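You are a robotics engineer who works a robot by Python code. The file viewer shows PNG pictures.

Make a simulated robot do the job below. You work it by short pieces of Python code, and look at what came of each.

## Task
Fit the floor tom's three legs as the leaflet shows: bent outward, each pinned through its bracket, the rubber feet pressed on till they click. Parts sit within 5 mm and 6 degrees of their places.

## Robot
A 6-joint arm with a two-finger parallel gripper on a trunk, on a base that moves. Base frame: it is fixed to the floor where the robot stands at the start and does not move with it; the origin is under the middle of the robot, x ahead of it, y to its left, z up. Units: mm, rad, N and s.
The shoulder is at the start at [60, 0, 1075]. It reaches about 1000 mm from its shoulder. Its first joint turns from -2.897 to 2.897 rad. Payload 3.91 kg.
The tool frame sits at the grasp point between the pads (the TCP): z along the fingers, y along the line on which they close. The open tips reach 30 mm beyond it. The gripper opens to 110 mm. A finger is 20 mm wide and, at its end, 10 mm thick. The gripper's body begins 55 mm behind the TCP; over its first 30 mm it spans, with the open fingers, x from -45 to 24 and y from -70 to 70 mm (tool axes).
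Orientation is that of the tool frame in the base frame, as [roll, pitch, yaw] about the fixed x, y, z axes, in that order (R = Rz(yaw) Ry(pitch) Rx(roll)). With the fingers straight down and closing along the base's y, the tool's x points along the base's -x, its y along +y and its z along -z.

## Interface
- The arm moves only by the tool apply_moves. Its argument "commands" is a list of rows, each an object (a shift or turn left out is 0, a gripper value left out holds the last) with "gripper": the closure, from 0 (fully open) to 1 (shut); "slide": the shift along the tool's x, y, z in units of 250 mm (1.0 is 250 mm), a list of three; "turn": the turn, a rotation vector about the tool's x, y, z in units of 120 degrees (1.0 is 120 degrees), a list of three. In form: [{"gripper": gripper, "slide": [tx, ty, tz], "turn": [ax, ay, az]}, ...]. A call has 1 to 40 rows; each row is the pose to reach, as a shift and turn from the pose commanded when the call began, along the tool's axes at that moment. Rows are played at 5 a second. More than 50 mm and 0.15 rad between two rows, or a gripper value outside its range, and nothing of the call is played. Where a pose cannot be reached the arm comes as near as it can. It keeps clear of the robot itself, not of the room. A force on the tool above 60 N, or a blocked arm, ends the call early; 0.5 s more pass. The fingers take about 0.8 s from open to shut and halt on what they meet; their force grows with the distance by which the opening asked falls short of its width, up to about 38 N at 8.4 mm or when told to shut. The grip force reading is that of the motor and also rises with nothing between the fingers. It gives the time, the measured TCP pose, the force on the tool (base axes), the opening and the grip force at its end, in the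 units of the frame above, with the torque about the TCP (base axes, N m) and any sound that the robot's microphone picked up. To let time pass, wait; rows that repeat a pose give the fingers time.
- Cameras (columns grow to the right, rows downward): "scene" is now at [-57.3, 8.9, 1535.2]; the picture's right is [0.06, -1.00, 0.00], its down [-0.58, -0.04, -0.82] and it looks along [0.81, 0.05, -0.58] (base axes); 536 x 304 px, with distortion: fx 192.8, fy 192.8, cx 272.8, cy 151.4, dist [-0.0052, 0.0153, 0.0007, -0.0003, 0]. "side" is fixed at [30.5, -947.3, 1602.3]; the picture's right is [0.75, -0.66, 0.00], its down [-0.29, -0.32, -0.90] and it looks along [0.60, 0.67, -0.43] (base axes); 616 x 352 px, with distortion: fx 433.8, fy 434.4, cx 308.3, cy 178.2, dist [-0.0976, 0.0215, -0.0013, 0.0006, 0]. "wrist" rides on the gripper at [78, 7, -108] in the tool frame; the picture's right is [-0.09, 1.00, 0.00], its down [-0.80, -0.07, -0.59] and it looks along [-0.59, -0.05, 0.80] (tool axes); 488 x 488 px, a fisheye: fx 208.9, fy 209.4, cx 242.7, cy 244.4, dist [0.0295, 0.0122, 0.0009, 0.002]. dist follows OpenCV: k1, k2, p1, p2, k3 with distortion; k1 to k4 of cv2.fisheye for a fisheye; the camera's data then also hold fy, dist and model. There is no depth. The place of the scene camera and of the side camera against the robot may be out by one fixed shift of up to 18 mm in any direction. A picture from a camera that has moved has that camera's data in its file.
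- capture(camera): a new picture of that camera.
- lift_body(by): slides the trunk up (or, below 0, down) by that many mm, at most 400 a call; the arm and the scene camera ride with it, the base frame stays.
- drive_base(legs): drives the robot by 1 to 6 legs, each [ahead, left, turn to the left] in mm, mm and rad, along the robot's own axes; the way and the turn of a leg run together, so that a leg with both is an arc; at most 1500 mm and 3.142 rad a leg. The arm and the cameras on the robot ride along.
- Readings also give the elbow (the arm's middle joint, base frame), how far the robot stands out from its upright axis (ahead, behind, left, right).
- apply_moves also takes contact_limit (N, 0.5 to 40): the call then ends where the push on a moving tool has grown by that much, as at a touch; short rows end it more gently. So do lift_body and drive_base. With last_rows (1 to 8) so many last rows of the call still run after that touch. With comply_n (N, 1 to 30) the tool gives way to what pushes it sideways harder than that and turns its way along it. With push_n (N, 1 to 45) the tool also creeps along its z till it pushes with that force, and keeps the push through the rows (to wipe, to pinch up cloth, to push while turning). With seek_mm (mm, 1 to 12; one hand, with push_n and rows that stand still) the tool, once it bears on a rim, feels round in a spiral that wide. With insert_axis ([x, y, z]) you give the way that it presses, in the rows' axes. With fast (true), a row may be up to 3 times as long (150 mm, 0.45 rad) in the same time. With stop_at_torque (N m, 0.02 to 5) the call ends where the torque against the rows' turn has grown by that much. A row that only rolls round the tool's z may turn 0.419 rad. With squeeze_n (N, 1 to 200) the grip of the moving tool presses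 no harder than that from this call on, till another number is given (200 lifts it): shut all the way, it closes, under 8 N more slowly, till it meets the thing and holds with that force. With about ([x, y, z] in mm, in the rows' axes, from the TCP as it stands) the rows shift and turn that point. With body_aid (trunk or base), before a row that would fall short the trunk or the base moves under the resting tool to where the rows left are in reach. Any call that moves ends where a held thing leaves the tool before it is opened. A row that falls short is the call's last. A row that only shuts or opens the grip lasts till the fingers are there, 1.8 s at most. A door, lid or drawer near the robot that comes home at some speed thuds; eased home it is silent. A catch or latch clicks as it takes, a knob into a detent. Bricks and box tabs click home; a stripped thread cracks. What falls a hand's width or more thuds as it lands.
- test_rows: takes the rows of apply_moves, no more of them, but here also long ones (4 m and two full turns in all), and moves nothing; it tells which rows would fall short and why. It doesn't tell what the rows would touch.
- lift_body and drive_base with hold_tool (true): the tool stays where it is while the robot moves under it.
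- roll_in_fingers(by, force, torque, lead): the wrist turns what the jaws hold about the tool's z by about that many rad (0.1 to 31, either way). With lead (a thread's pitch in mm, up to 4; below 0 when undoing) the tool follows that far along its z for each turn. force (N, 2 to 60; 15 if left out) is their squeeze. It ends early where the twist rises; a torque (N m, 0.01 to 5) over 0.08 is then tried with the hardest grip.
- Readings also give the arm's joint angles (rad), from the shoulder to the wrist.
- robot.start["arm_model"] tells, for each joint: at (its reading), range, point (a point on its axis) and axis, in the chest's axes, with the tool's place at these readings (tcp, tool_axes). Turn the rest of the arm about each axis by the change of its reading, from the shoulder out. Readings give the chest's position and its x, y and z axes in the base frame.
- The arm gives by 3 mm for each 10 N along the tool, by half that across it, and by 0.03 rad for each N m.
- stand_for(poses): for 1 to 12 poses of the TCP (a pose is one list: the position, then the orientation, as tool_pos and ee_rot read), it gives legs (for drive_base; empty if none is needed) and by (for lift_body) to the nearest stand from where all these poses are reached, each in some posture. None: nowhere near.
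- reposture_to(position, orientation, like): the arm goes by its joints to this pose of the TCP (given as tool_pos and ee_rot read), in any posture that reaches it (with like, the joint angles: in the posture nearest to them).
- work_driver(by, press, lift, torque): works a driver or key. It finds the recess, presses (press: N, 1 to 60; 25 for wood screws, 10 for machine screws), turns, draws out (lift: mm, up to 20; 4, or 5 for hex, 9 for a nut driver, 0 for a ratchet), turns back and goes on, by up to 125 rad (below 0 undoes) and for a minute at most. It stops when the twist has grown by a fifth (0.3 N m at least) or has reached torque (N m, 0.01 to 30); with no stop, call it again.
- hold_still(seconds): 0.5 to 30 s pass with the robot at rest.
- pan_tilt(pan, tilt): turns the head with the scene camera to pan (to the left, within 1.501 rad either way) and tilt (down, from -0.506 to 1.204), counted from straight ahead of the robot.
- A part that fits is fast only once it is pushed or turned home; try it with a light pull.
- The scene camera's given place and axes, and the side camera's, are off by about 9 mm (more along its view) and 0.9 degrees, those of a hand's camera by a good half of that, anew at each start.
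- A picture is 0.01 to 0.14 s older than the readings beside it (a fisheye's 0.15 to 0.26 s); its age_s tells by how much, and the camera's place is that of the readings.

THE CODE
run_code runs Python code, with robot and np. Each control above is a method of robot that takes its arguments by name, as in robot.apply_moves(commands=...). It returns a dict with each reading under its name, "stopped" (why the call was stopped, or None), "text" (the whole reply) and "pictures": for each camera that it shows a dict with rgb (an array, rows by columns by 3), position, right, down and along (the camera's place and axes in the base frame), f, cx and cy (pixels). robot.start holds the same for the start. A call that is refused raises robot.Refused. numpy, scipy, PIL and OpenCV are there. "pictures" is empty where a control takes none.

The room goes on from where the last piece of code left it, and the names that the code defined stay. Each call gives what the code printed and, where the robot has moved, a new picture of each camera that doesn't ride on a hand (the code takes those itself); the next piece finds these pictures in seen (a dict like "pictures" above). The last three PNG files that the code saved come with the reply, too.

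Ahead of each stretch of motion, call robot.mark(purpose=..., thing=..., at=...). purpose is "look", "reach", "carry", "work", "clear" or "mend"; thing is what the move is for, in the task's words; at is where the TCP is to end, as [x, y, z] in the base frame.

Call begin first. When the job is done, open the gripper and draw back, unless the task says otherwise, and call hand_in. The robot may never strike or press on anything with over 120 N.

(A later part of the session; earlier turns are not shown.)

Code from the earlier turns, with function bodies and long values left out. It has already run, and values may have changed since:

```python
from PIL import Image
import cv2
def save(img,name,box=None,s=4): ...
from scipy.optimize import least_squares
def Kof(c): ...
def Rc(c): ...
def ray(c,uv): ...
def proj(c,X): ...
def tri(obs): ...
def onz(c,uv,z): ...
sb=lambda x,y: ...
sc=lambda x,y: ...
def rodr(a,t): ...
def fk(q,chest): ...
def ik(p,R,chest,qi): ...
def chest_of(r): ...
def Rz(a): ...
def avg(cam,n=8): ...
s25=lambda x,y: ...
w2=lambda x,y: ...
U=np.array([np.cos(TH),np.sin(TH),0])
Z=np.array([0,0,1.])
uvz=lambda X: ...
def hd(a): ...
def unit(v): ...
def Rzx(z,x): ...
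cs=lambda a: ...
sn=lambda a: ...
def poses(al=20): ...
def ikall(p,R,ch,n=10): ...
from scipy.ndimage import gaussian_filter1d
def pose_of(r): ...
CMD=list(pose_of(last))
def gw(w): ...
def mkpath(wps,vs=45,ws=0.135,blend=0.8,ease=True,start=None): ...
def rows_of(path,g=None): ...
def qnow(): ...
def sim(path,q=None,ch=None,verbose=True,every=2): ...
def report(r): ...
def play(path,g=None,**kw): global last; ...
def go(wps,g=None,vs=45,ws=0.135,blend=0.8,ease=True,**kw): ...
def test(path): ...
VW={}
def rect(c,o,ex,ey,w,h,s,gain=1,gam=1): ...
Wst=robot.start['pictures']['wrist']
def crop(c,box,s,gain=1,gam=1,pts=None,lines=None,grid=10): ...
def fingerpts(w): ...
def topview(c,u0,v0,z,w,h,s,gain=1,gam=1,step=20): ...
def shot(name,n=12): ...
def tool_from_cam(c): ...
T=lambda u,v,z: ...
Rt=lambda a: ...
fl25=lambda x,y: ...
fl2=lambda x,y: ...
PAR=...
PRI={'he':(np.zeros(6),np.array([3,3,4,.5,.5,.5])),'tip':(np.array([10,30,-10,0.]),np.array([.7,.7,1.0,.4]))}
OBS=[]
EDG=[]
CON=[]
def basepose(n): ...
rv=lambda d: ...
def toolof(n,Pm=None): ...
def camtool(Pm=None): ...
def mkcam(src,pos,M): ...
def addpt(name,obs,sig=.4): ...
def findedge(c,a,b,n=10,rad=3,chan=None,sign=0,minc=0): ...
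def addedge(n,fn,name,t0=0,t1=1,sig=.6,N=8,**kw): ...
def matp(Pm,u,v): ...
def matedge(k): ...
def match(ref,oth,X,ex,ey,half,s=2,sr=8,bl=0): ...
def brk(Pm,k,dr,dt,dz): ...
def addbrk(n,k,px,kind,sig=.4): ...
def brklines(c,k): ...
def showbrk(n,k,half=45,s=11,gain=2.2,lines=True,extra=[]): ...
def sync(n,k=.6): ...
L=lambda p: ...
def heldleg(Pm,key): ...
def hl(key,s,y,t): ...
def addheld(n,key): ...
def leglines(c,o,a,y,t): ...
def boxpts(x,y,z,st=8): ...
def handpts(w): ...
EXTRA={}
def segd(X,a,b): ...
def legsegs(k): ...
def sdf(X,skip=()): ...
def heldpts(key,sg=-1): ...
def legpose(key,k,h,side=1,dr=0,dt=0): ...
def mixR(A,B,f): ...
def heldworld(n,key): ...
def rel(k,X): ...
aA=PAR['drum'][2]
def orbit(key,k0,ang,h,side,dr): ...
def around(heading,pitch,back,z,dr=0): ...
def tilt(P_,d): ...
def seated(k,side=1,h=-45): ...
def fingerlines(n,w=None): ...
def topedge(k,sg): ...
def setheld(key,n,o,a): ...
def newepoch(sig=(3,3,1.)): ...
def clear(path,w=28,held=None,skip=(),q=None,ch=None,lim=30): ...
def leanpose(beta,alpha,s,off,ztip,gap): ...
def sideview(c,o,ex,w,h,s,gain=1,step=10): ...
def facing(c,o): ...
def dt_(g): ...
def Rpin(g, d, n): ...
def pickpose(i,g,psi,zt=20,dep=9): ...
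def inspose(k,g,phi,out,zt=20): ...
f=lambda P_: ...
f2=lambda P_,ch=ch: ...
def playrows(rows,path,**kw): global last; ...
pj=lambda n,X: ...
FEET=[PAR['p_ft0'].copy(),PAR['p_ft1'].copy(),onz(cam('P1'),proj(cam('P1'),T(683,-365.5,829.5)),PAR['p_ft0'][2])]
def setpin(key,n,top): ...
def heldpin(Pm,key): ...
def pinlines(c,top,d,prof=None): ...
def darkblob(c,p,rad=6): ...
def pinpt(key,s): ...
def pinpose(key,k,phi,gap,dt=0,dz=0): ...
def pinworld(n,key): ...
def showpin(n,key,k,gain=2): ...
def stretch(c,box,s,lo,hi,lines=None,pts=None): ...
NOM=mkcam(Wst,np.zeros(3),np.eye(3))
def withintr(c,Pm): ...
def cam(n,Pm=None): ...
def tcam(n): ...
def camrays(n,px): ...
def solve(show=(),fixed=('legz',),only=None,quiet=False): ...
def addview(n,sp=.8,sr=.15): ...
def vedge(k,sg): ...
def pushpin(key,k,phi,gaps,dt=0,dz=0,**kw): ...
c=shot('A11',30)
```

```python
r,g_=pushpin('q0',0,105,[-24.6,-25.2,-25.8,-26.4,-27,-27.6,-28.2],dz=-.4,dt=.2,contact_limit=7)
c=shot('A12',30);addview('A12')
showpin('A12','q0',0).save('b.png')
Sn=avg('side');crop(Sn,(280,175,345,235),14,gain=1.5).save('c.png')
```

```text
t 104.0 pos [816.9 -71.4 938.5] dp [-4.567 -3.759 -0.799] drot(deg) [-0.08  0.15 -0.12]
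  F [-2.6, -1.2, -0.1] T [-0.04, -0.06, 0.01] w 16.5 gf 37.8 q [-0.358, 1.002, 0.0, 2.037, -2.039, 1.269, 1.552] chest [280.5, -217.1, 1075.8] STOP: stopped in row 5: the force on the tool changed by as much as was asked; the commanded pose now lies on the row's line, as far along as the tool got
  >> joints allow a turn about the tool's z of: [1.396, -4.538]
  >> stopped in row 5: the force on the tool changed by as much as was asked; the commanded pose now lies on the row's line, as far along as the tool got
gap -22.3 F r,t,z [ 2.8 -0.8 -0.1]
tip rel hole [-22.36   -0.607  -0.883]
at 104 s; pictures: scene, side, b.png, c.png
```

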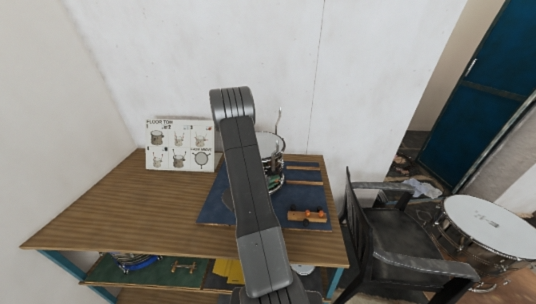

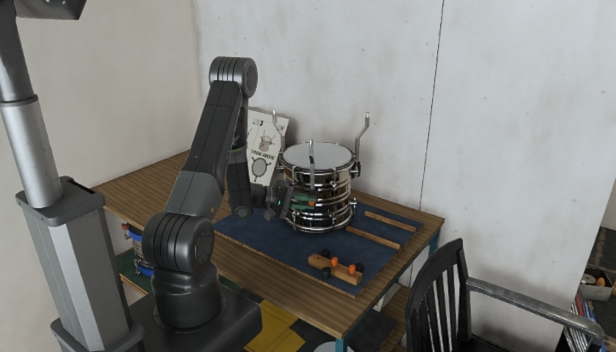

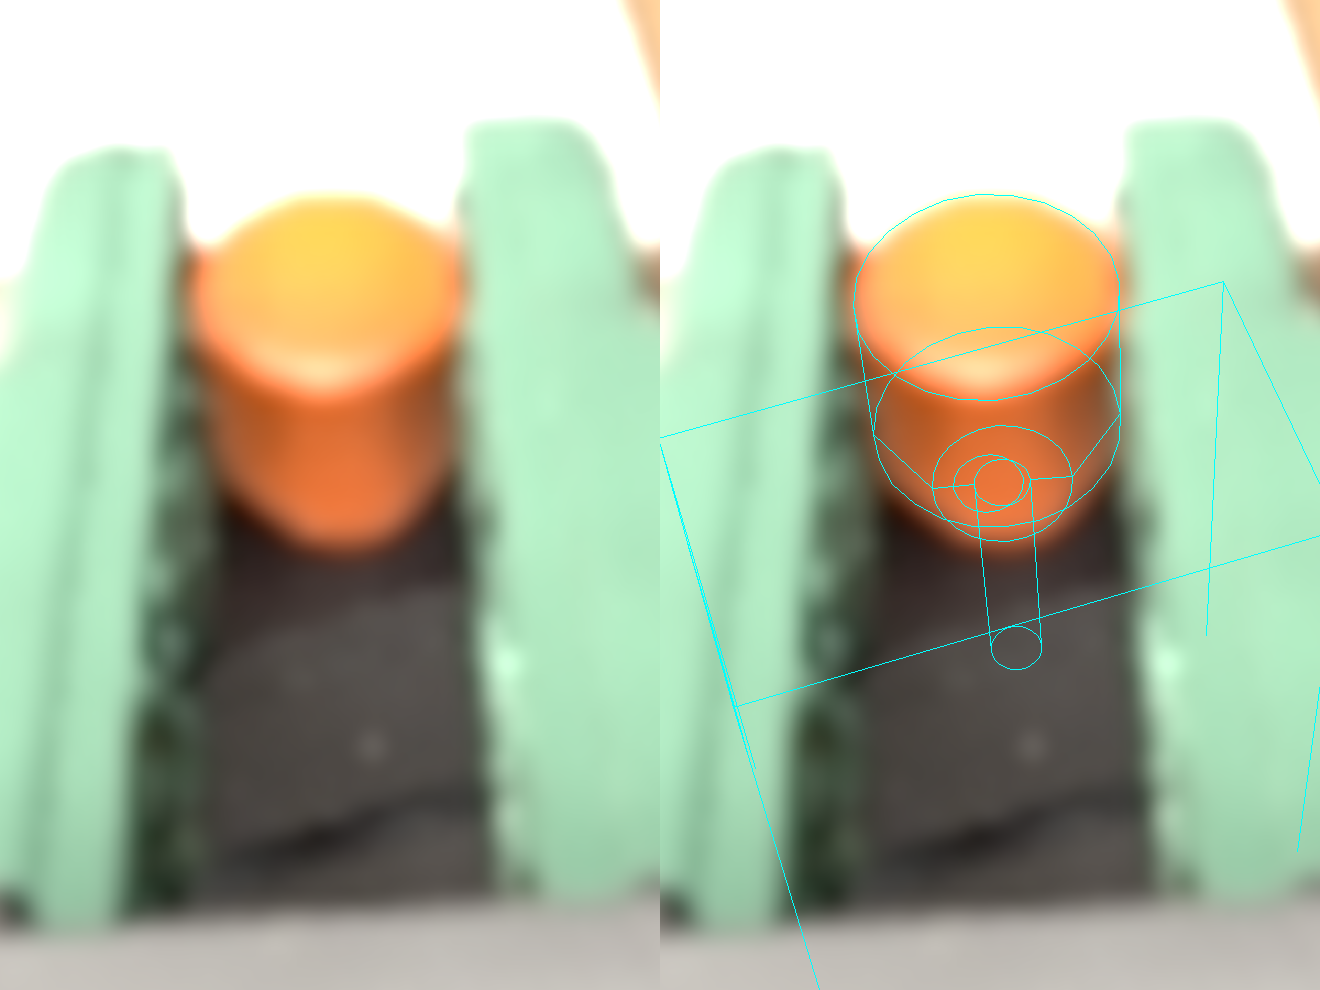

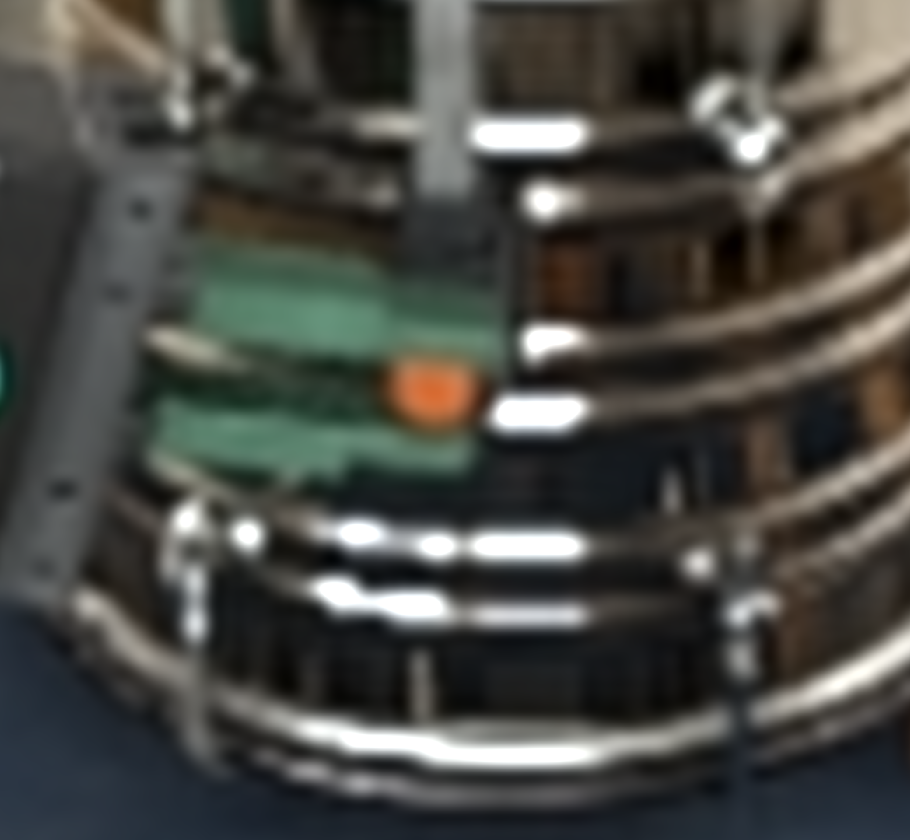

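```python
r,g_=pushpin('q0',0,105,[-21.5,-20.8,-20.1,-19.5,-19.5],dz=-.4,dt=.2,contact_limit=6)
c=shot('A13',30);addview('A13')
Image.fromarray(np.hstack([np.array(stretch(VW[n],(228,232,268,280),12,10,70)) for n in('A11','A12','A13')])).save('a.png')
```

```text
t 105.2 pos [815.2 -72.3 940. ] dp [0.341 1.    0.701] drot(deg) [ 0.14 -0.04 -0.13]
  F [1.0, -0.3, 0.3] T [0.0, -0.03, 0.0] w 16.5 gf 38.1 q [-0.356, 1.002, 0.0, 2.042, -2.042, 1.274, 1.559] chest [280.8, -216.9, 1075.9] STOP: None
  >> joints allow a turn about the tool's z of: [1.396, -4.538]
gap -20.4 F r,t,z [-0.6  0.9  0.3]
at 105 s; pictures: scene, side, a.png
```

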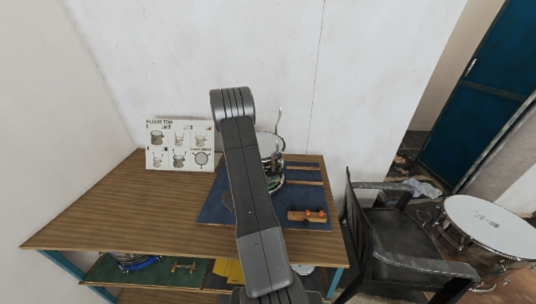

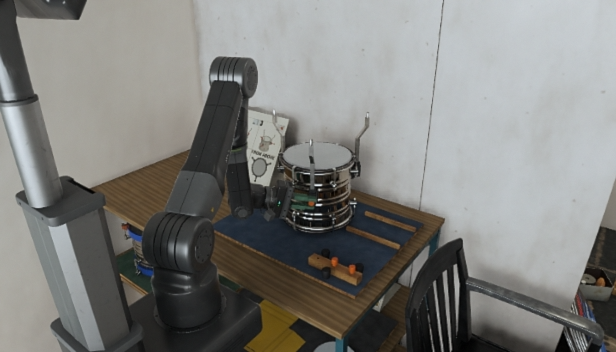

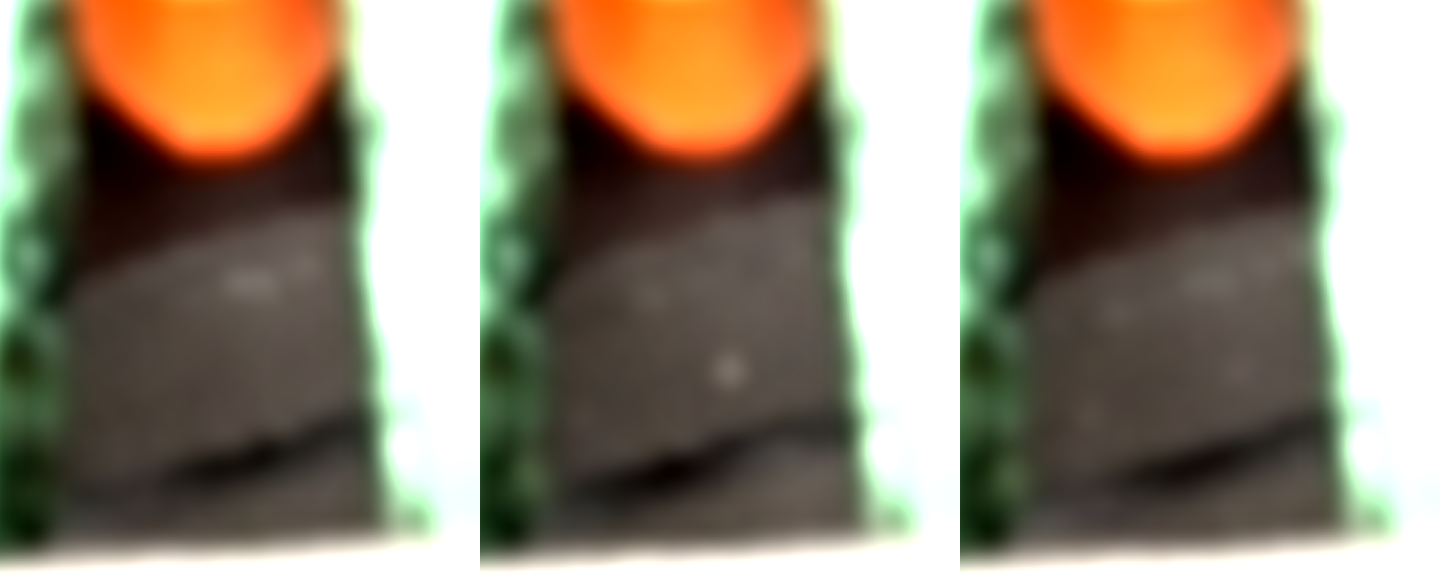

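```python
r,g_=pushpin('q0',0,105,[-21,-22.2,-23.2,-24.2,-25,-25.8,-26.6,-27.4,-28.2,-29,-29.8],dz=-.4,dt=.2,contact_limit=15)
c=shot('A14',30);addview('A14')
Image.fromarray(np.hstack([np.array(stretch(VW[n],(228,232,268,280),12,10,70)) for n in('A12','A13','A14')])).save('a.png')
Sm=avg('side');Image.fromarray(np.hstack([np.array(crop(x,(275,130,370,240),6)) for x in(Sn,Sm)])).save('c.png')
```

```text
t 107.8 pos [816.6 -71.8 939.8] dp [-6.082 -5.2    0.501] drot(deg) [ 0.02  0.09 -0.35]
  F [-2.3, -1.6, -0.2] T [-0.02, 0.02, -0.04] w 16.5 gf 37.8 q [-0.36, 1.002, 0.0, 2.037, -2.033, 1.269, 1.55] chest [280.7, -217.1, 1075.8] STOP: stopped in row 11: the force on the tool changed by as much as was asked; the commanded pose now lies on the row's line, as far along as the tool got
  >> joints allow a turn about the tool's z of: [1.396, -4.538]
  >> stopped in row 11: the force on the tool changed by as much as was asked; the commanded pose now lies on the row's line, as far along as the tool got
gap -21.8 F r,t,z [ 2.8 -0.3 -0.2]
at 108 s; pictures: scene, side, a.png, c.png
```

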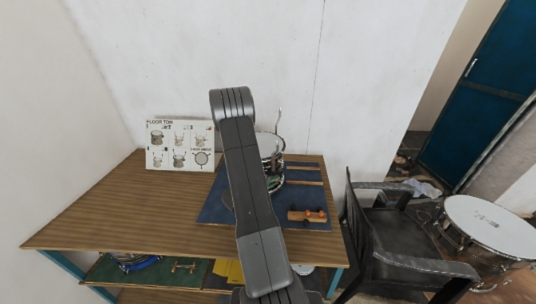

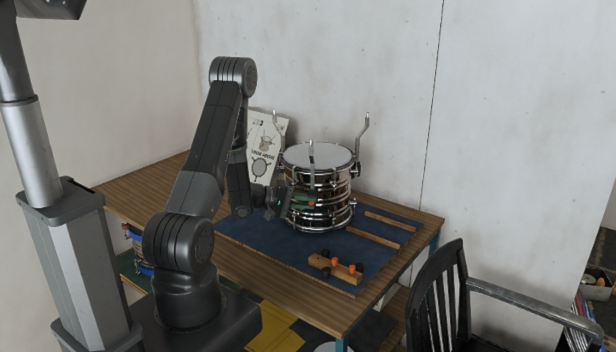

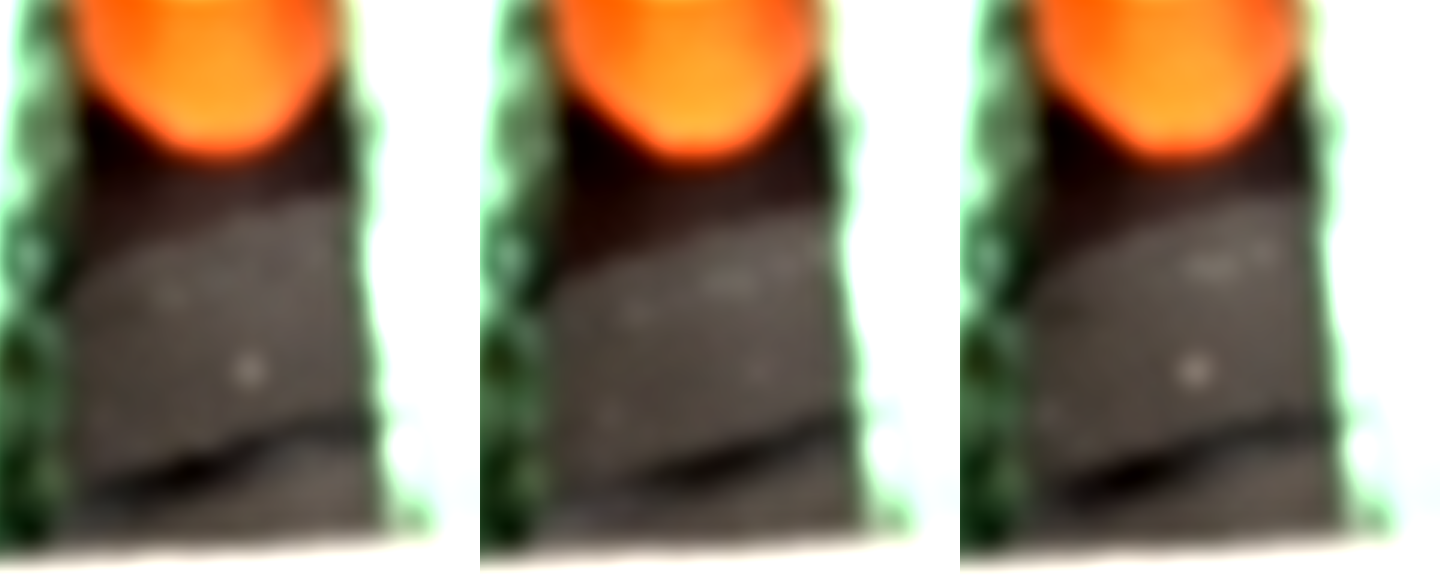

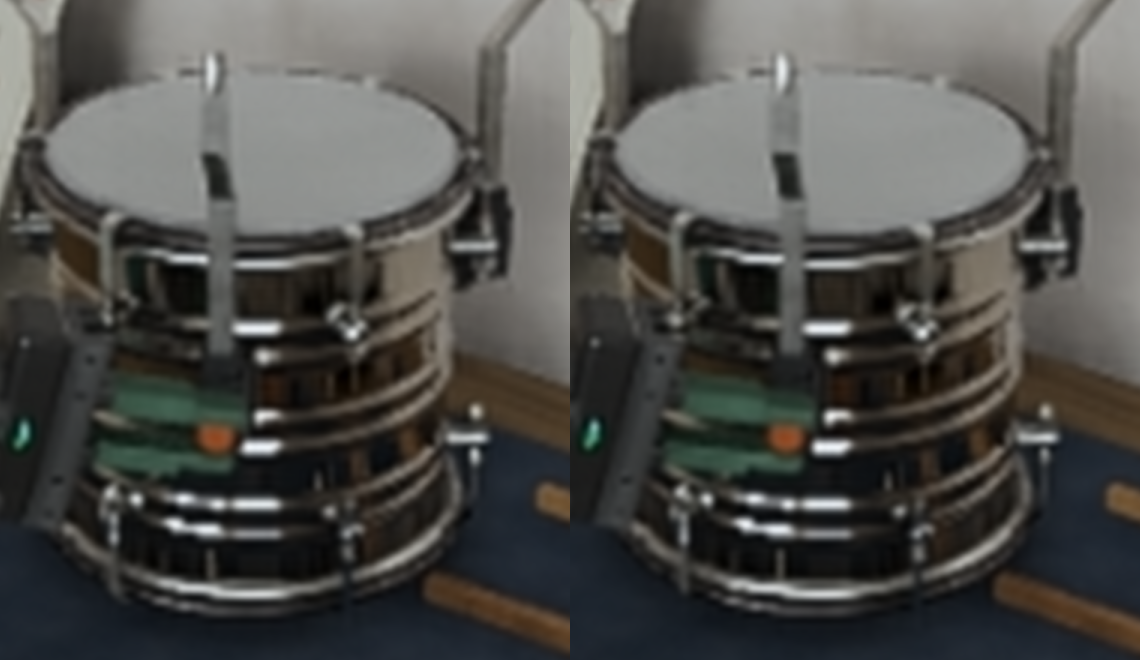

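```python
PINS=[PAR['p_pin%d'%i].copy() for i in range(3)];print([uvz(p) for p in PINS])
FEET=[PAR['p_ft0'].copy(),PAR['p_ft1'].copy(),FEET[2]];FEET[2][2]=FEET[0][2];print([uvz(p) for p in FEET])
for i,p in enumerate(FEET):EXTRA['foot%d'%i]=(p-Z*20,p-Z*7,14)
G1=-60;p0,R0_=CMD
Pk=pickpose(1,G1,-76,dep=6);pre=(Pk[0]-30*Pk[1][:,2]+3*Z,Pk[1])
wps=[(p0+30*hd(aA)-18*R0_[:,2],R0_),([768,-135,905],mixR(R0_,Pk[1],.6)),pre]
path=[(p0,R0_)]+mkpath(wps,blend=.7,vs=18,ws=.135);q=clear(path,30,lim=25);test(path);clear([Pk],30,q=q,lim=20)
robot.mark(purpose='reach',thing='second pin',at=L(Pk[0]))
r=play(path,g=gw(30))
c=shot('P5');addview('P5')
save(c['rgb'],'a.png',None,2)
topview(cam('P5'),716,-410,831.4,130,100,8,step=5).save('b.png')
Sm=avg('side');crop(Sm,(280,175,345,235),14,gain=1.5).save('c.png')
```

```text
[array([ 715.562, -333.602,  831.414]), array([ 714.56 , -393.022,  831.409]), array([ 713.681, -452.571,  831.636])]
[array([ 756.348, -333.327,  810.751]), array([ 751.851, -454.382,  810.75 ]), array([ 679.74 , -391.523,  810.751])]
rows 16 ikerr 0.0 maxstep 0.18 qend [-0.28  1.11  1.88 -1.25  1.09 -0.16] min|q5| 0.99 margin [2.48 0.95 0.51 0.82 0.71 1.41]
   {('fing', 'brk0'): (0.4, 0), ('fing', 'leg0'): (11.3, 0), ('body', 'brk0'): (22.3, 11), ('fing', 'pin1'): (16.8, 15), ('fing', 'foot2'): (20.0, 15), ('fing', 'block-10'): (24.4, 15), ('fing', 'block10'): (24.0, 15)}
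every row is in reach
rows 1 ikerr 0.0 maxstep 0.09 qend [-0.2   1.16  1.88 -1.34  1.07 -0.12] min|q5| 1.07 margin [2.66 0.9  0.77 1.52 0.94 2.89]
   {('body', 'block-10'): (18.1, 0), ('body', 'block10'): (18.2, 0), ('fing', 'foot2'): (0.1, 0), ('fing', 'pin1'): (4.6, 0), ('fing', 'block-10'): (6.9, 0), ('fing', 'block10'): (6.7, 0)}
t 112.6 pos [ 774.3 -190.8  853.3] dp [ 4.116  3.053 -0.109] drot(deg) [ 0.38 -0.28  0.13]
  F [-0.5, 0.4, 0.5] T [0.0, -0.02, 0.03] w 30.5 gf 0.1 q [-0.278, 1.11, 0.0, 1.871, -1.244, 1.086, -0.168] chest [281.0, -217.1, 1075.9] STOP: None
  >> joints allow a turn about the tool's z of: [3.142, -2.793]
at 113 s; pictures: scene, side, a.png, b.png, c.png
```

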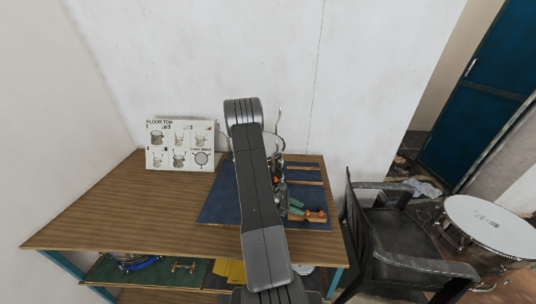

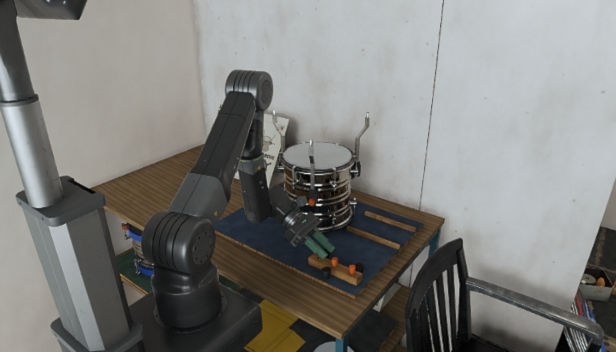

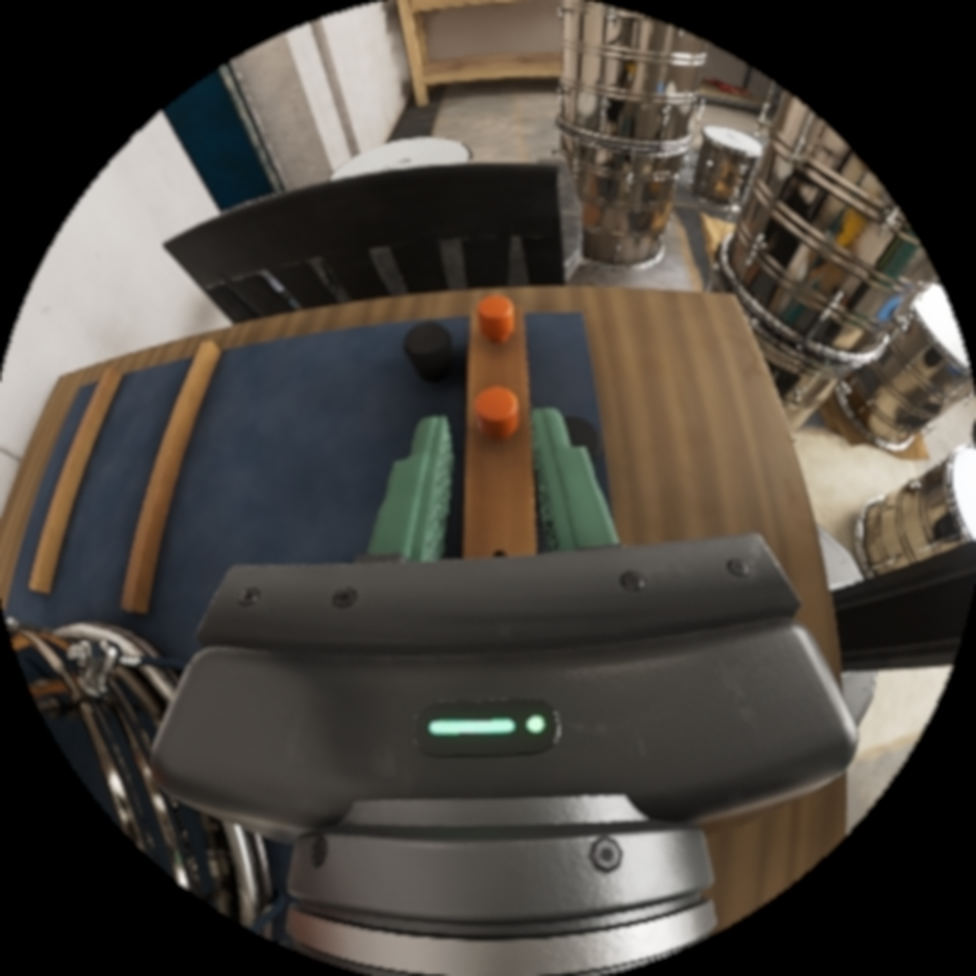

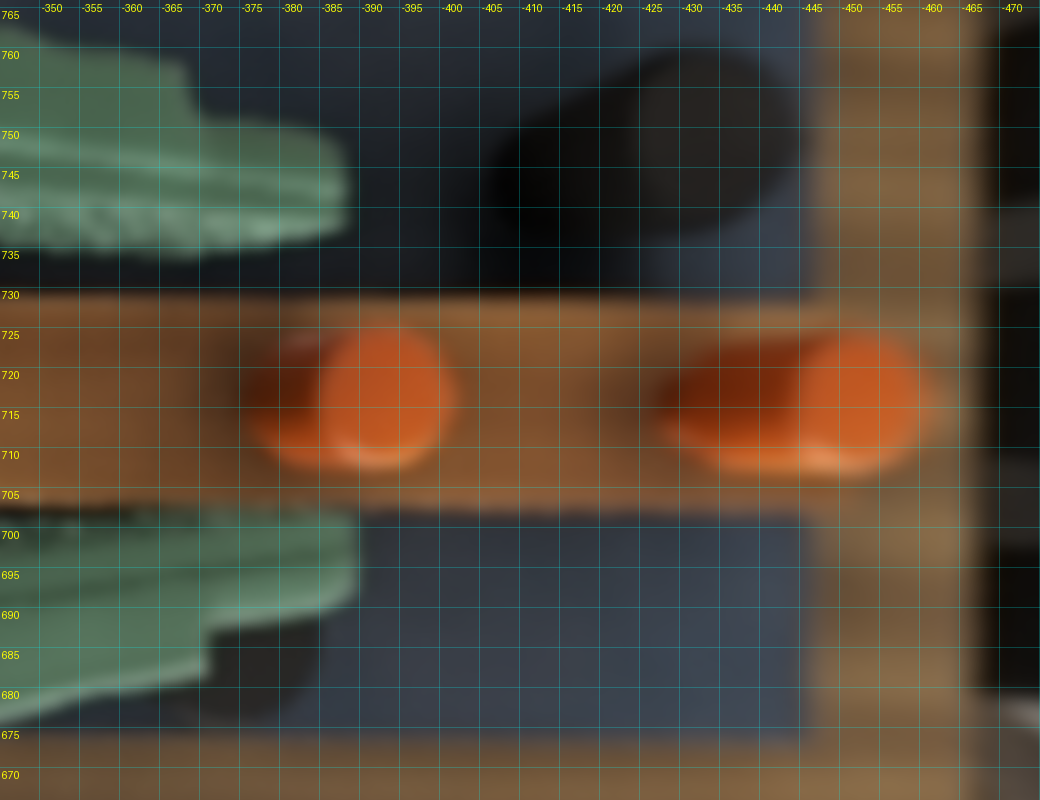

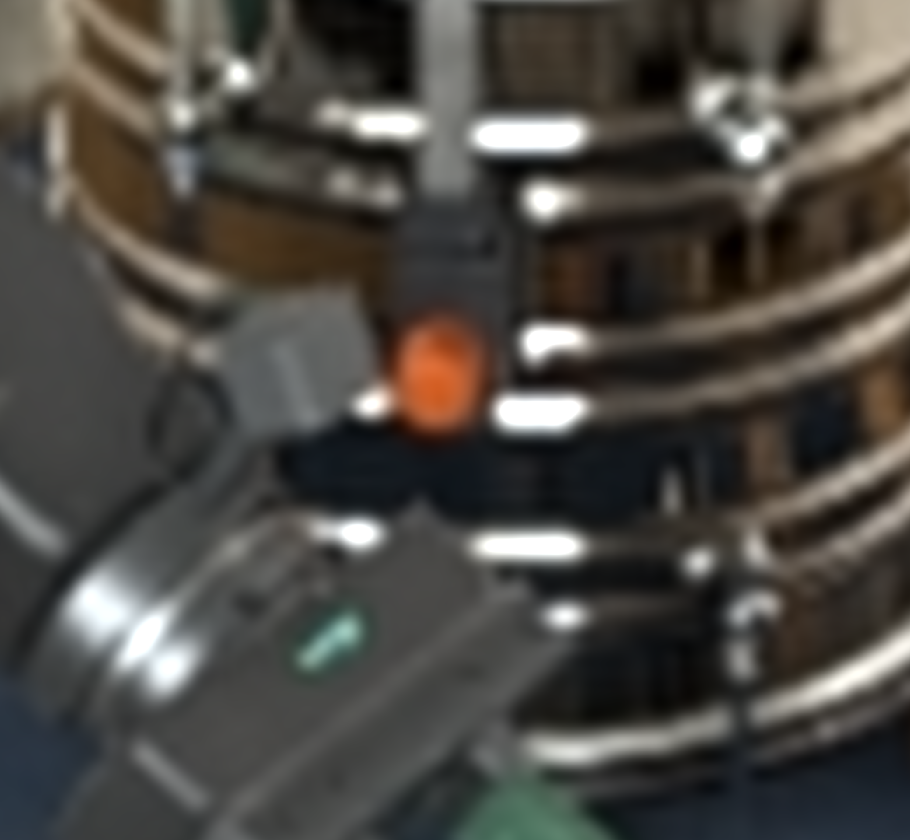

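```python
def addpinobst(k): EXTRA['pinin%d'%k]=(brk(PAR,k,14,0,-22),brk(PAR,k,28,0,-22),11)
addpinobst(0)
OBS.append(('P5',lambda Pm:Pm['p_pin1'],proj(cam('P5'),T(716.2,-393.5,831.4)),.3,'pin1'))
OBS.append(('P5',lambda Pm:Pm['p_pin2'],proj(cam('P5'),T(715.6,-452.6,831.4)),.3,'pin2'))
OBS.append(('P5',lambda Pm:Pm['p_ft1'],proj(cam('P5'),T(749.3,-434.4,831.4)),.5,'ft1'))
solve(show=['he','v_P5','p_pin1'])
PINS=[PAR['p_pin%d'%i].copy() for i in range(3)]
CMD[0],CMD[1]=toolof('P5');clear([tuple(CMD)],30,lim=20)
Pk=pickpose(1,G1,-58,dep=6)
path=mkpath([(Pk[0]-20*Pk[1][:,2]+3*Z,Pk[1]),Pk],vs=12,ws=.11,blend=.5);clear(path,30,lim=25)
r=play(path,g=gw(28))
c=shot('P6');addview('P6')
def toolring(c,X,d,r_):
    e1=unit(np.cross(d,[.3,.5,.8]));e2=np.cross(d,e1);return proj(c,np.array([X+r_*(cs(a)*e1+sn(a)*e2) for a in range(0,361,15)]))
def fitdisc(c,X,d,r_,chan,rad=3,angs=range(0,360,12)):
    e1=unit(np.cross(d,X-c['position']));e2=np.cross(d,e1);im=(c['fl']@np.array(chan)).astype(np.float32)
    for it in range(3):
        pp=[]
        for a in angs:
            e=cs(a)*e1+sn(a)*e2;s=np.arange(-rad,rad+.01,.1);G_=proj(c,X+(r_+s)[:,None]*e).astype(np.float32)
            g=-gaussian_filter1d(cv2.remap(im,G_[:,:1].copy(),G_[:,1:].copy(),cv2.INTER_CUBIC)[:,0],4,order=1,mode='nearest');pp.append([cs(a),sn(a),1,s[g.argmax()]])
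        pp=np.array(pp);v=least_squares(lambda v:pp[:,:3]@v-pp[:,3],np.zeros(3),loss='soft_l1',f_scale=.3).x;X=X+v[0]*e1+v[1]*e2;r_+=v[2]
    return X,r_
tt=Pk[1].T@(PINS[1]-Pk[0]);c=tcam('P6');X,r_=fitdisc(c,tt,dt_(G1),8.5,[1,-.7,0],rad=4);print(tt,X,r_)
crop(c,(205,190,285,285),9,lines=[toolring(c,tt,dt_(G1),8.5)],pts=toolring(c,X,dt_(G1),r_)).save('a.png')
```

```text
cost 76.2 645 outliers [('C1', 'pin2', [0.1, 1.0]), ('P1', 'ft1', [-1.1, 0.1]), ('A9', 'pin1', [-1.7, -0.3])]
he [-1.88  0.63 -1.54 -0.4   0.15 -0.01] +- [0.32 0.58 0.66 0.21 0.19 0.08]
p_pin1 [ 780.92 -235.9   831.43] +- [0.51 0.99 1.14]
v_P5 [-1.35 -0.06 -0.08 -0.02  0.02 -0.07] +- [0.55 0.6  0.69 0.15 0.15 0.15]
rows 1 ikerr 0.0 maxstep 0.01 qend [-0.28  1.11  1.87 -1.24  1.09 -0.16] min|q5| 1.09 margin [2.58 0.95 0.78 1.62 0.92 2.84]
   {('body', 'pinin0'): (3.7, 0), ('fing', 'pin1'): (17.3, 0)}
rows 7 ikerr 0.0 maxstep 0.15 qend [-0.12  1.15  2.05 -1.83  1.06  0.07] min|q5| 1.05 margin [2.59 0.91 0.59 1.04 0.93 2.87]
   {('body', 'pinin0'): (8.8, 0), ('fing', 'foot2'): (3.2, 6), ('fing', 'pin1'): (4.8, 6), ('fing', 'block-10'): (6.1, 6), ('fing', 'block10'): (6.8, 6), ('body', 'block-10'): (18.4, 6), ('body', 'block10'): (20.6, 6)}
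t 114.3 pos [ 770.8 -222.5  835.3] dp [-0.943 -1.284 -0.133] drot(deg) [-0.05  0.09 -0.1 ]
  F [-0.1, 0.2, -0.6] T [0.0, -0.02, 0.0] w 27.3 gf 0.1 q [-0.119, 1.143, 0.0, 2.058, -1.829, 1.061, 0.065] chest [281.1, -217.7, 1073.8] STOP: None
  >> joints allow a turn about the tool's z of: [2.967, -2.967]
[ 5.196 -0.    17.   ] [ 5.991 -1.426 18.376] 8.41954745976445
at 114 s; pictures: scene, side, a.png
```

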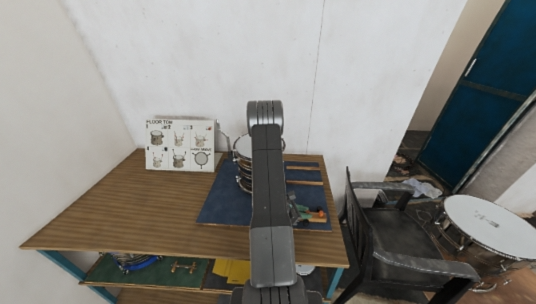

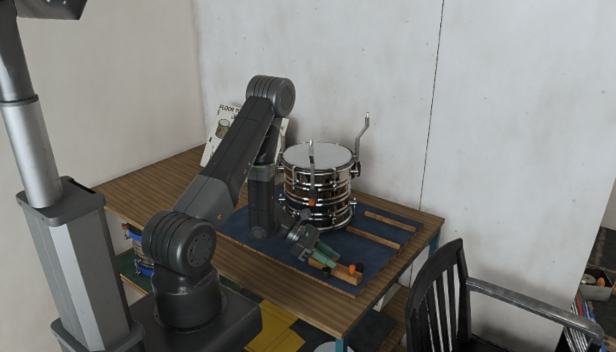

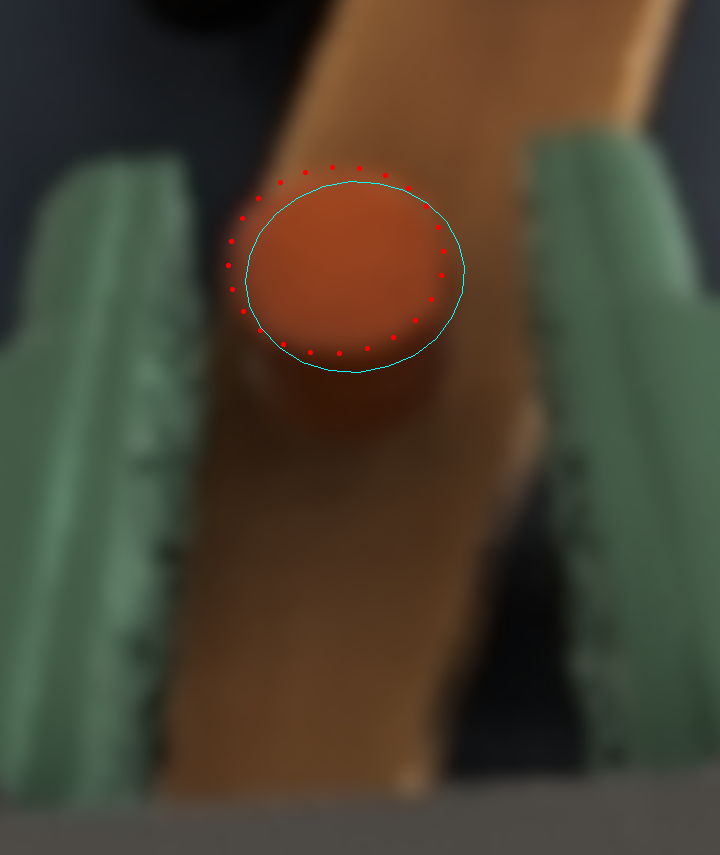

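```python
OBS.append(('P6',lambda Pm:Pm['p_pin1'],proj(c,X),.3,'pin1'));X6=X.copy()
Pk=(Pk[0]-1.2*Pk[1][:,1],Pk[1])
rows=rows_of([Pk,Pk],1.0);r=playrows(rows,[Pk])
c=shot('P7');addview('P7');setpin('q1','P7',PINS[1])
robot.mark(purpose='carry',thing='second pin into the left bracket',at=L(pinpose('q1',2,-105,-22)[0]))
Pc=pinpose('q1',2,-105,9);del EXTRA['pin1']
up=[(Pk[0]+Z*h,Pk[1]) for h in(3,9,17,27)]
wps=[(Pk[0]+Z*48-8*U,Pk[1]),([722,-130,905],mixR(Pk[1],Pc[1],.15)),([745,70,930],mixR(Pk[1],Pc[1],.55)),([835,255,940],mixR(Pk[1],Pc[1],.9)),pinpose('q1',2,-105,26),Pc]
path=up+mkpath(wps,start=up[-1],vs=34,blend=.7)[1:]
pinpts=lambda key:np.array([pinpt(key,s)(PAR) for s in range(0,46,5)])
q=clear(path,17,pinpts('q1'),lim=30);test(path);clear([pinpose('q1',2,-105,-22)],28,q=q,lim=35)
```

```text
t 115.1 pos [ 772.8 -222.   834.7] dp [ 0.039 -1.42  -0.733] drot(deg) [-0.12  0.11  0.03]
  F [0.4, -0.6, 0.0] T [-0.03, -0.01, 0.02] w 16.3 gf 38.2 q [-0.12, 1.143, 0.0, 2.051, -1.824, 1.059, 0.059] chest [281.0, -217.6, 1073.9] STOP: None
  >> joints allow a turn about the tool's z of: [2.967, -2.967]
top [ 5.935  0.37  15.984] d [-0.866 -0.002  0.5  ]
rows 23 ikerr 0.0 maxstep 0.16 qend [-0.72  1.29  1.11 -1.63  1.21 -2.47] min|q5| 1.05 margin [2.02 0.77 0.52 1.05 0.57 0.54]
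   {('body', 'block-10'): (21.3, 0), ('body', 'block10'): (23.3, 0), ('fing', 'foot2'): (8.9, 0), ('fing', 'block-10'): (8.8, 0), ('fing', 'block10'): (8.8, 0), ('held', 'table'): (9.6, 0), ('held', 'foot2'): (22.0, 0), ('held', 'block-10'): (4.8, 0), ('held', 'block10'): (3.3, 0), ('held', 'brk2'): (2.5, 22), ('held', 'leg2'): (21.2, 22), ('fing', 'brk2'): (26.8, 22)}
every row is in reach
rows 1 ikerr 0.0 maxstep 0.09 qend [-0.68  1.25  1.2  -1.68  1.19 -2.4 ] min|q5| 1.19 margin [2.18 0.81 1.17 1.18 0.82 0.6 ]
   {('fing', 'drum'): (31.3, 0), ('fing', 'brk2'): (-3.8, 0), ('fing', 'leg2'): (8.2, 0)}
at 115 s; pictures: scene, side
```

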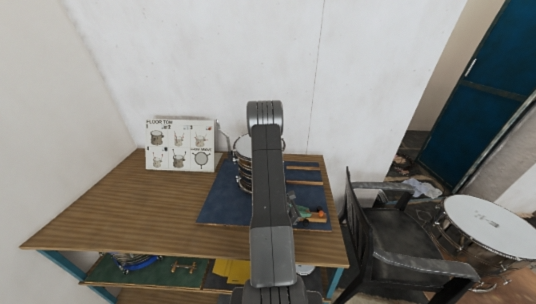

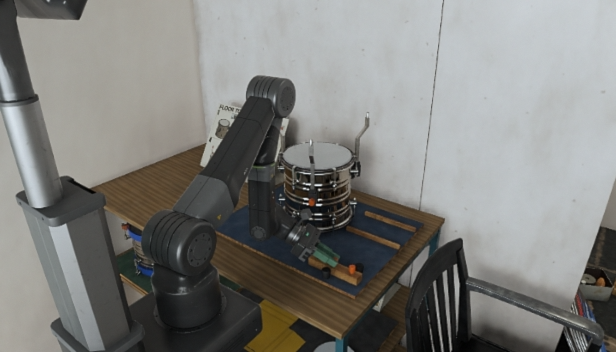

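```python
r=play(path)
c=shot('C4',40);addview('C4')
showpin('C4','q1',2,gain=1.6).save('b.png');stretch(c,(228,225,268,273),20,10,110).save('a.png');save(c['rgb'],'c.png',None,2)
```

```text
t 120.1 pos [916.6 250.4 938.1] dp [ 3.035 -0.818 -1.408] drot(deg) [-0.09  0.16  0.13]
  F [-0.4, 1.9, -1.4] T [0.03, 0.02, 0.11] w 16.3 gf 37.8 q [-0.712, 1.288, 0.0, 1.115, -1.628, 1.208, -2.463] chest [281.2, -216.7, 1075.1] STOP: None
  >> joints allow a turn about the tool's z of: [5.411, -0.524]
tip rel hole [ 7.809 -2.121 -1.495]
at 120 s; pictures: scene, side, b.png, a.png, c.png
```

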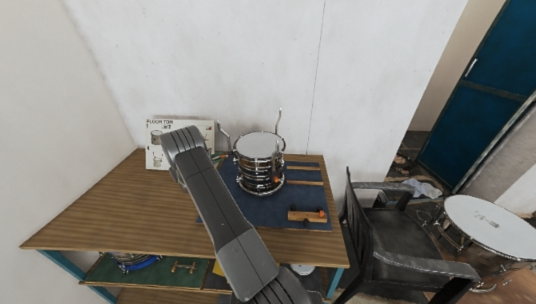

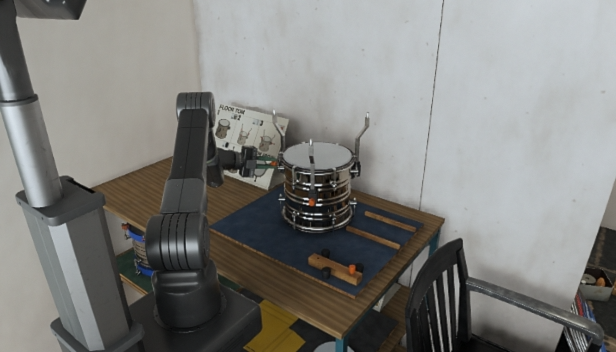

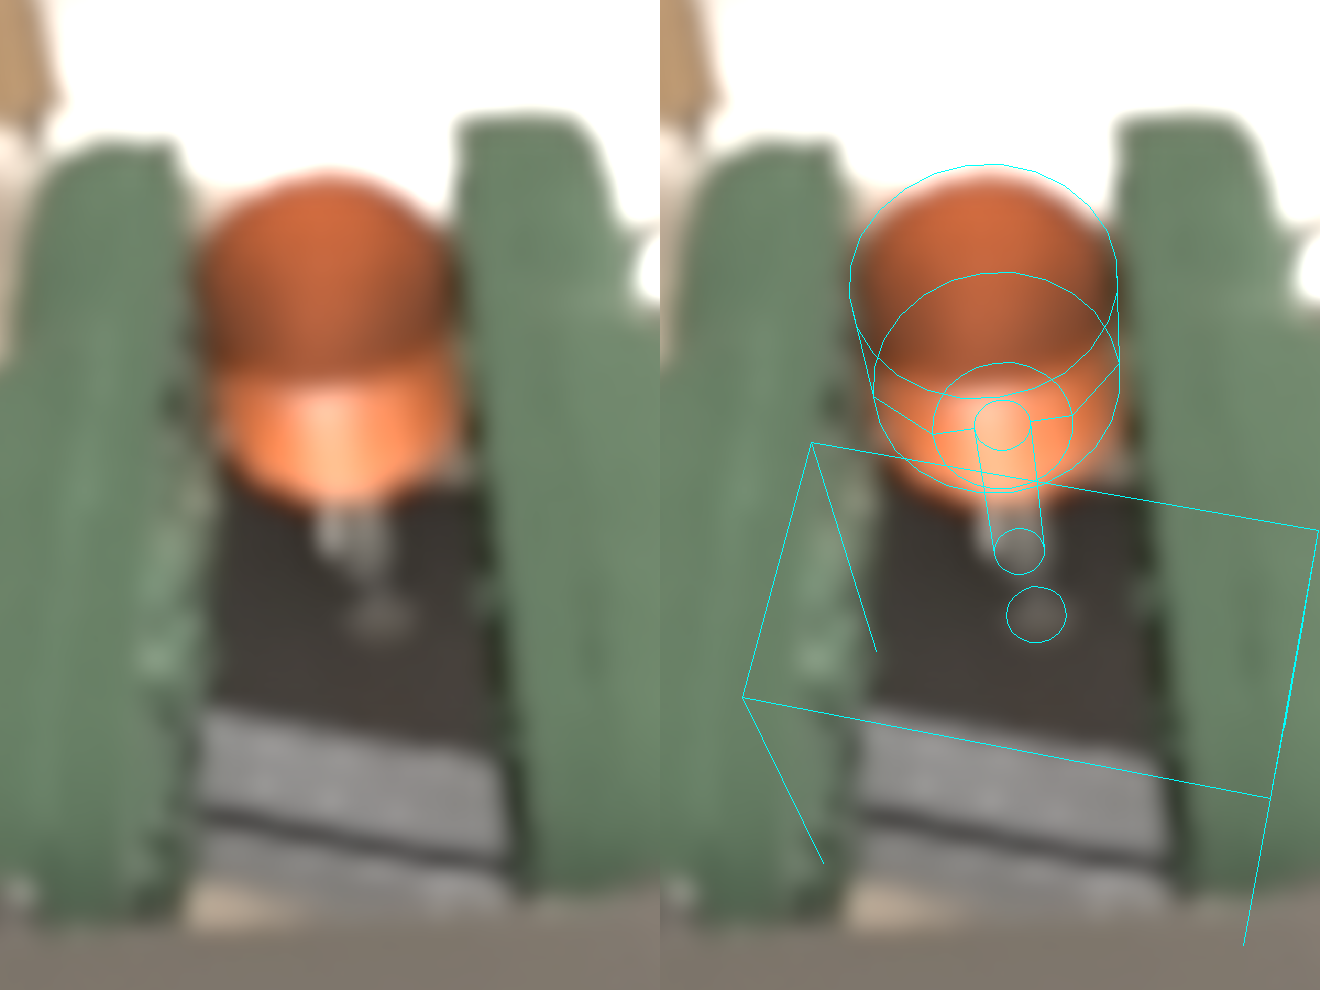

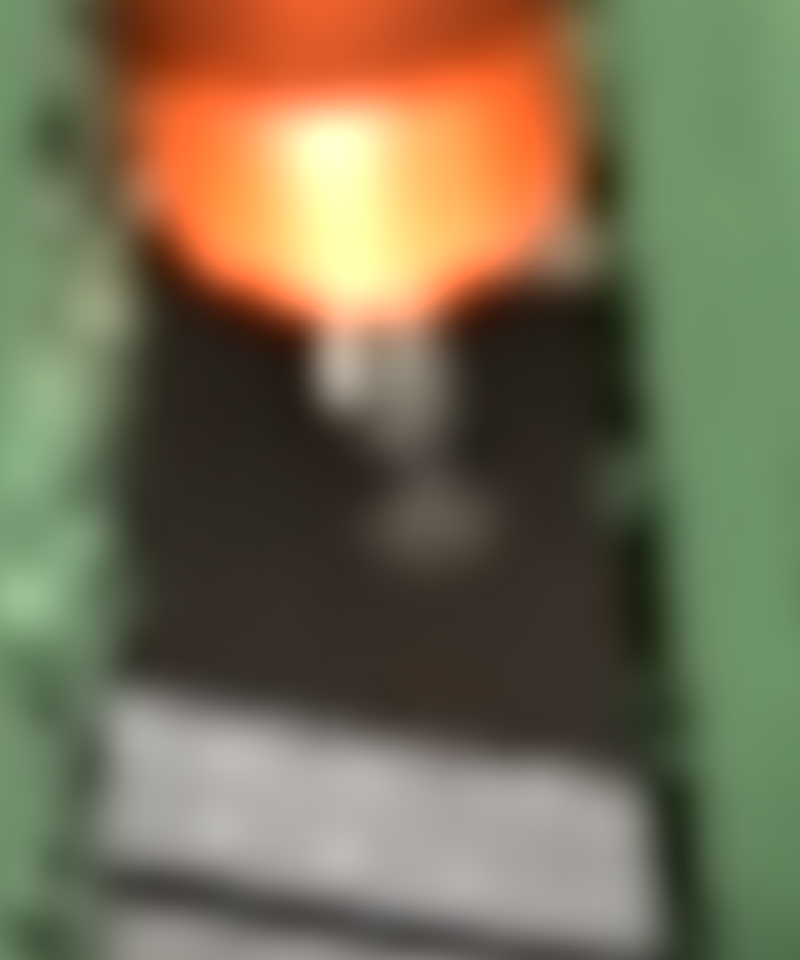

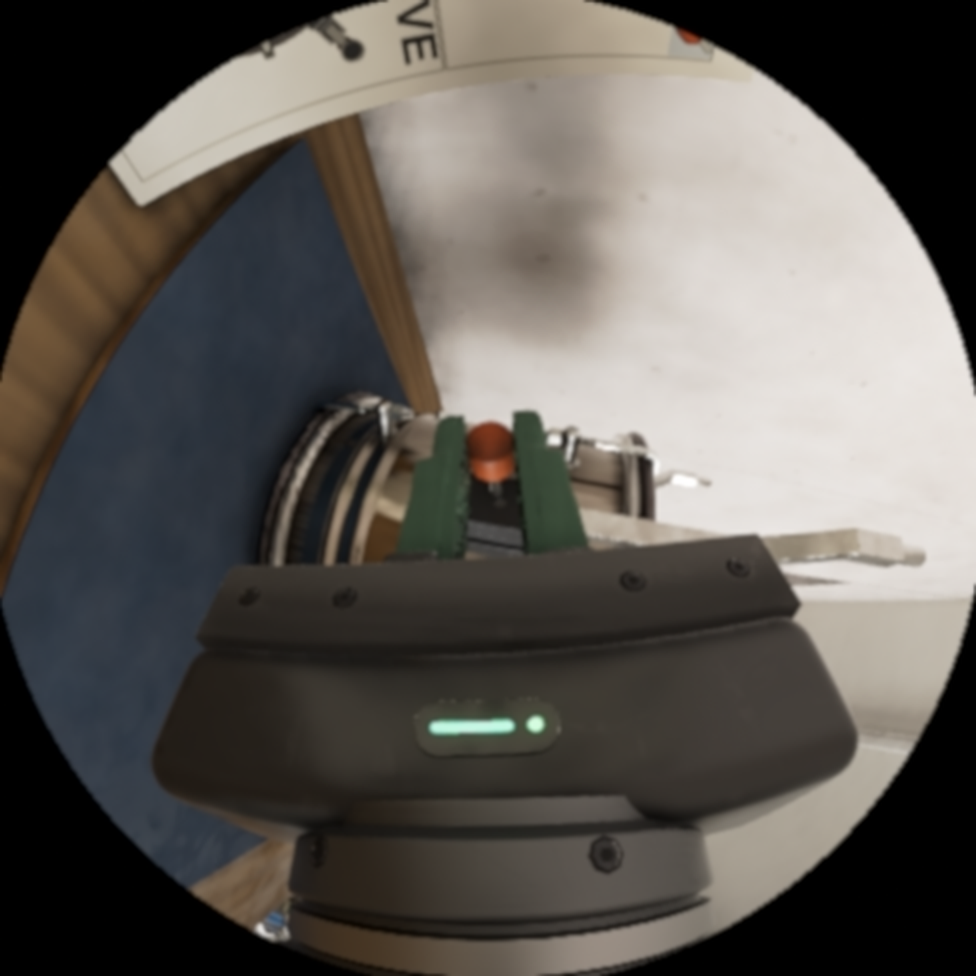

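```python
addbrk('C4',2,[249.6,250.2],'pin',.3)
print(addedge('C4',vedge(2,1),'C4e',.35,.7,N=3,sig=.5))
EDG.append(('C4',vedge(2,-1),np.array([[228+560/20,225+282/20]]),.5,'C4f'))
OBS.append(('tool',pinpt('q1',0),np.array([215+326/11,195+276/11]),.3,'pintop'))
EDG.append(('tool',lambda Pm:(pinpt('q1',20)(Pm),pinpt('q1',44)(Pm)),np.array([[247.25,244],[247.15,242.5]]),.4,'shaft'))
solve(show=['he','drum','brk','q1','v_C4'])
showpin('C4','q1',2,gain=1.6)
CMD[0],CMD[1]=toolof('C4')
robot.mark(purpose='work',thing='second pin, pushed through the left bracket',at=L(pinpose('q1',2,-105,-22)[0]))
r=play([pinpose('q1',2,-105,5.5,dz=-.3,dt=-.3),pinpose('q1',2,-105,3)])
c=shot('C5',40);addview('C5')
showpin('C5','q1',2,gain=1.6).save('b.png');stretch(c,(228,225,268,273),20,10,110).save('a.png')
```

```text
[[250.744 263.075]
 [245.109 262.108]
 [239.515 261.142]]
cost 77.6 680 outliers [('C1', 'pin2', [0.1, 1.0]), ('P1', 'ft1', [-1.1, 0.1]), ('A9', 'pin1', [-1.7, -0.3])]
he [-1.93  0.85 -1.63 -0.39  0.16 -0.01] +- [0.31 0.53 0.64 0.21 0.19 0.07]
drum [ 970.11   38.03 -139.45  152.62  957.02] +- [0.43 0.58 0.21 0.34 0.39]
brk [11.96 11.54 11.92 44.11 21.73] +- [0.12 0.15 0.15 0.32 0.48]
q1 [  5.9    0.07  15.99 -60.15  -0.26] +- [0.5  0.17 0.71 1.49 0.35]
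v_C4 [-0.17 -0.11 -0.12  0.    0.   -0.01] +- [0.68 0.75 0.52 0.15 0.15 0.15]
tip rel hole [ 7.637 -1.503 -1.845]
t 120.7 pos [913.4 251.3 939.8] dp [-1.558  5.854  0.25 ] drot(deg) [-0.03  0.25  0.51]
  F [0.0, 9.5, -1.0] T [0.13, 0.04, 0.24] w 16.3 gf 38.0 q [-0.71, 1.278, 0.0, 1.136, -1.642, 1.201, -2.456] chest [281.8, -215.7, 1073.4] STOP: None
  >> joints allow a turn about the tool's z of: [5.411, -0.524]
tip rel hole [8.153 0.183 0.254]
at 121 s; pictures: scene, side, b.png, a.png
```

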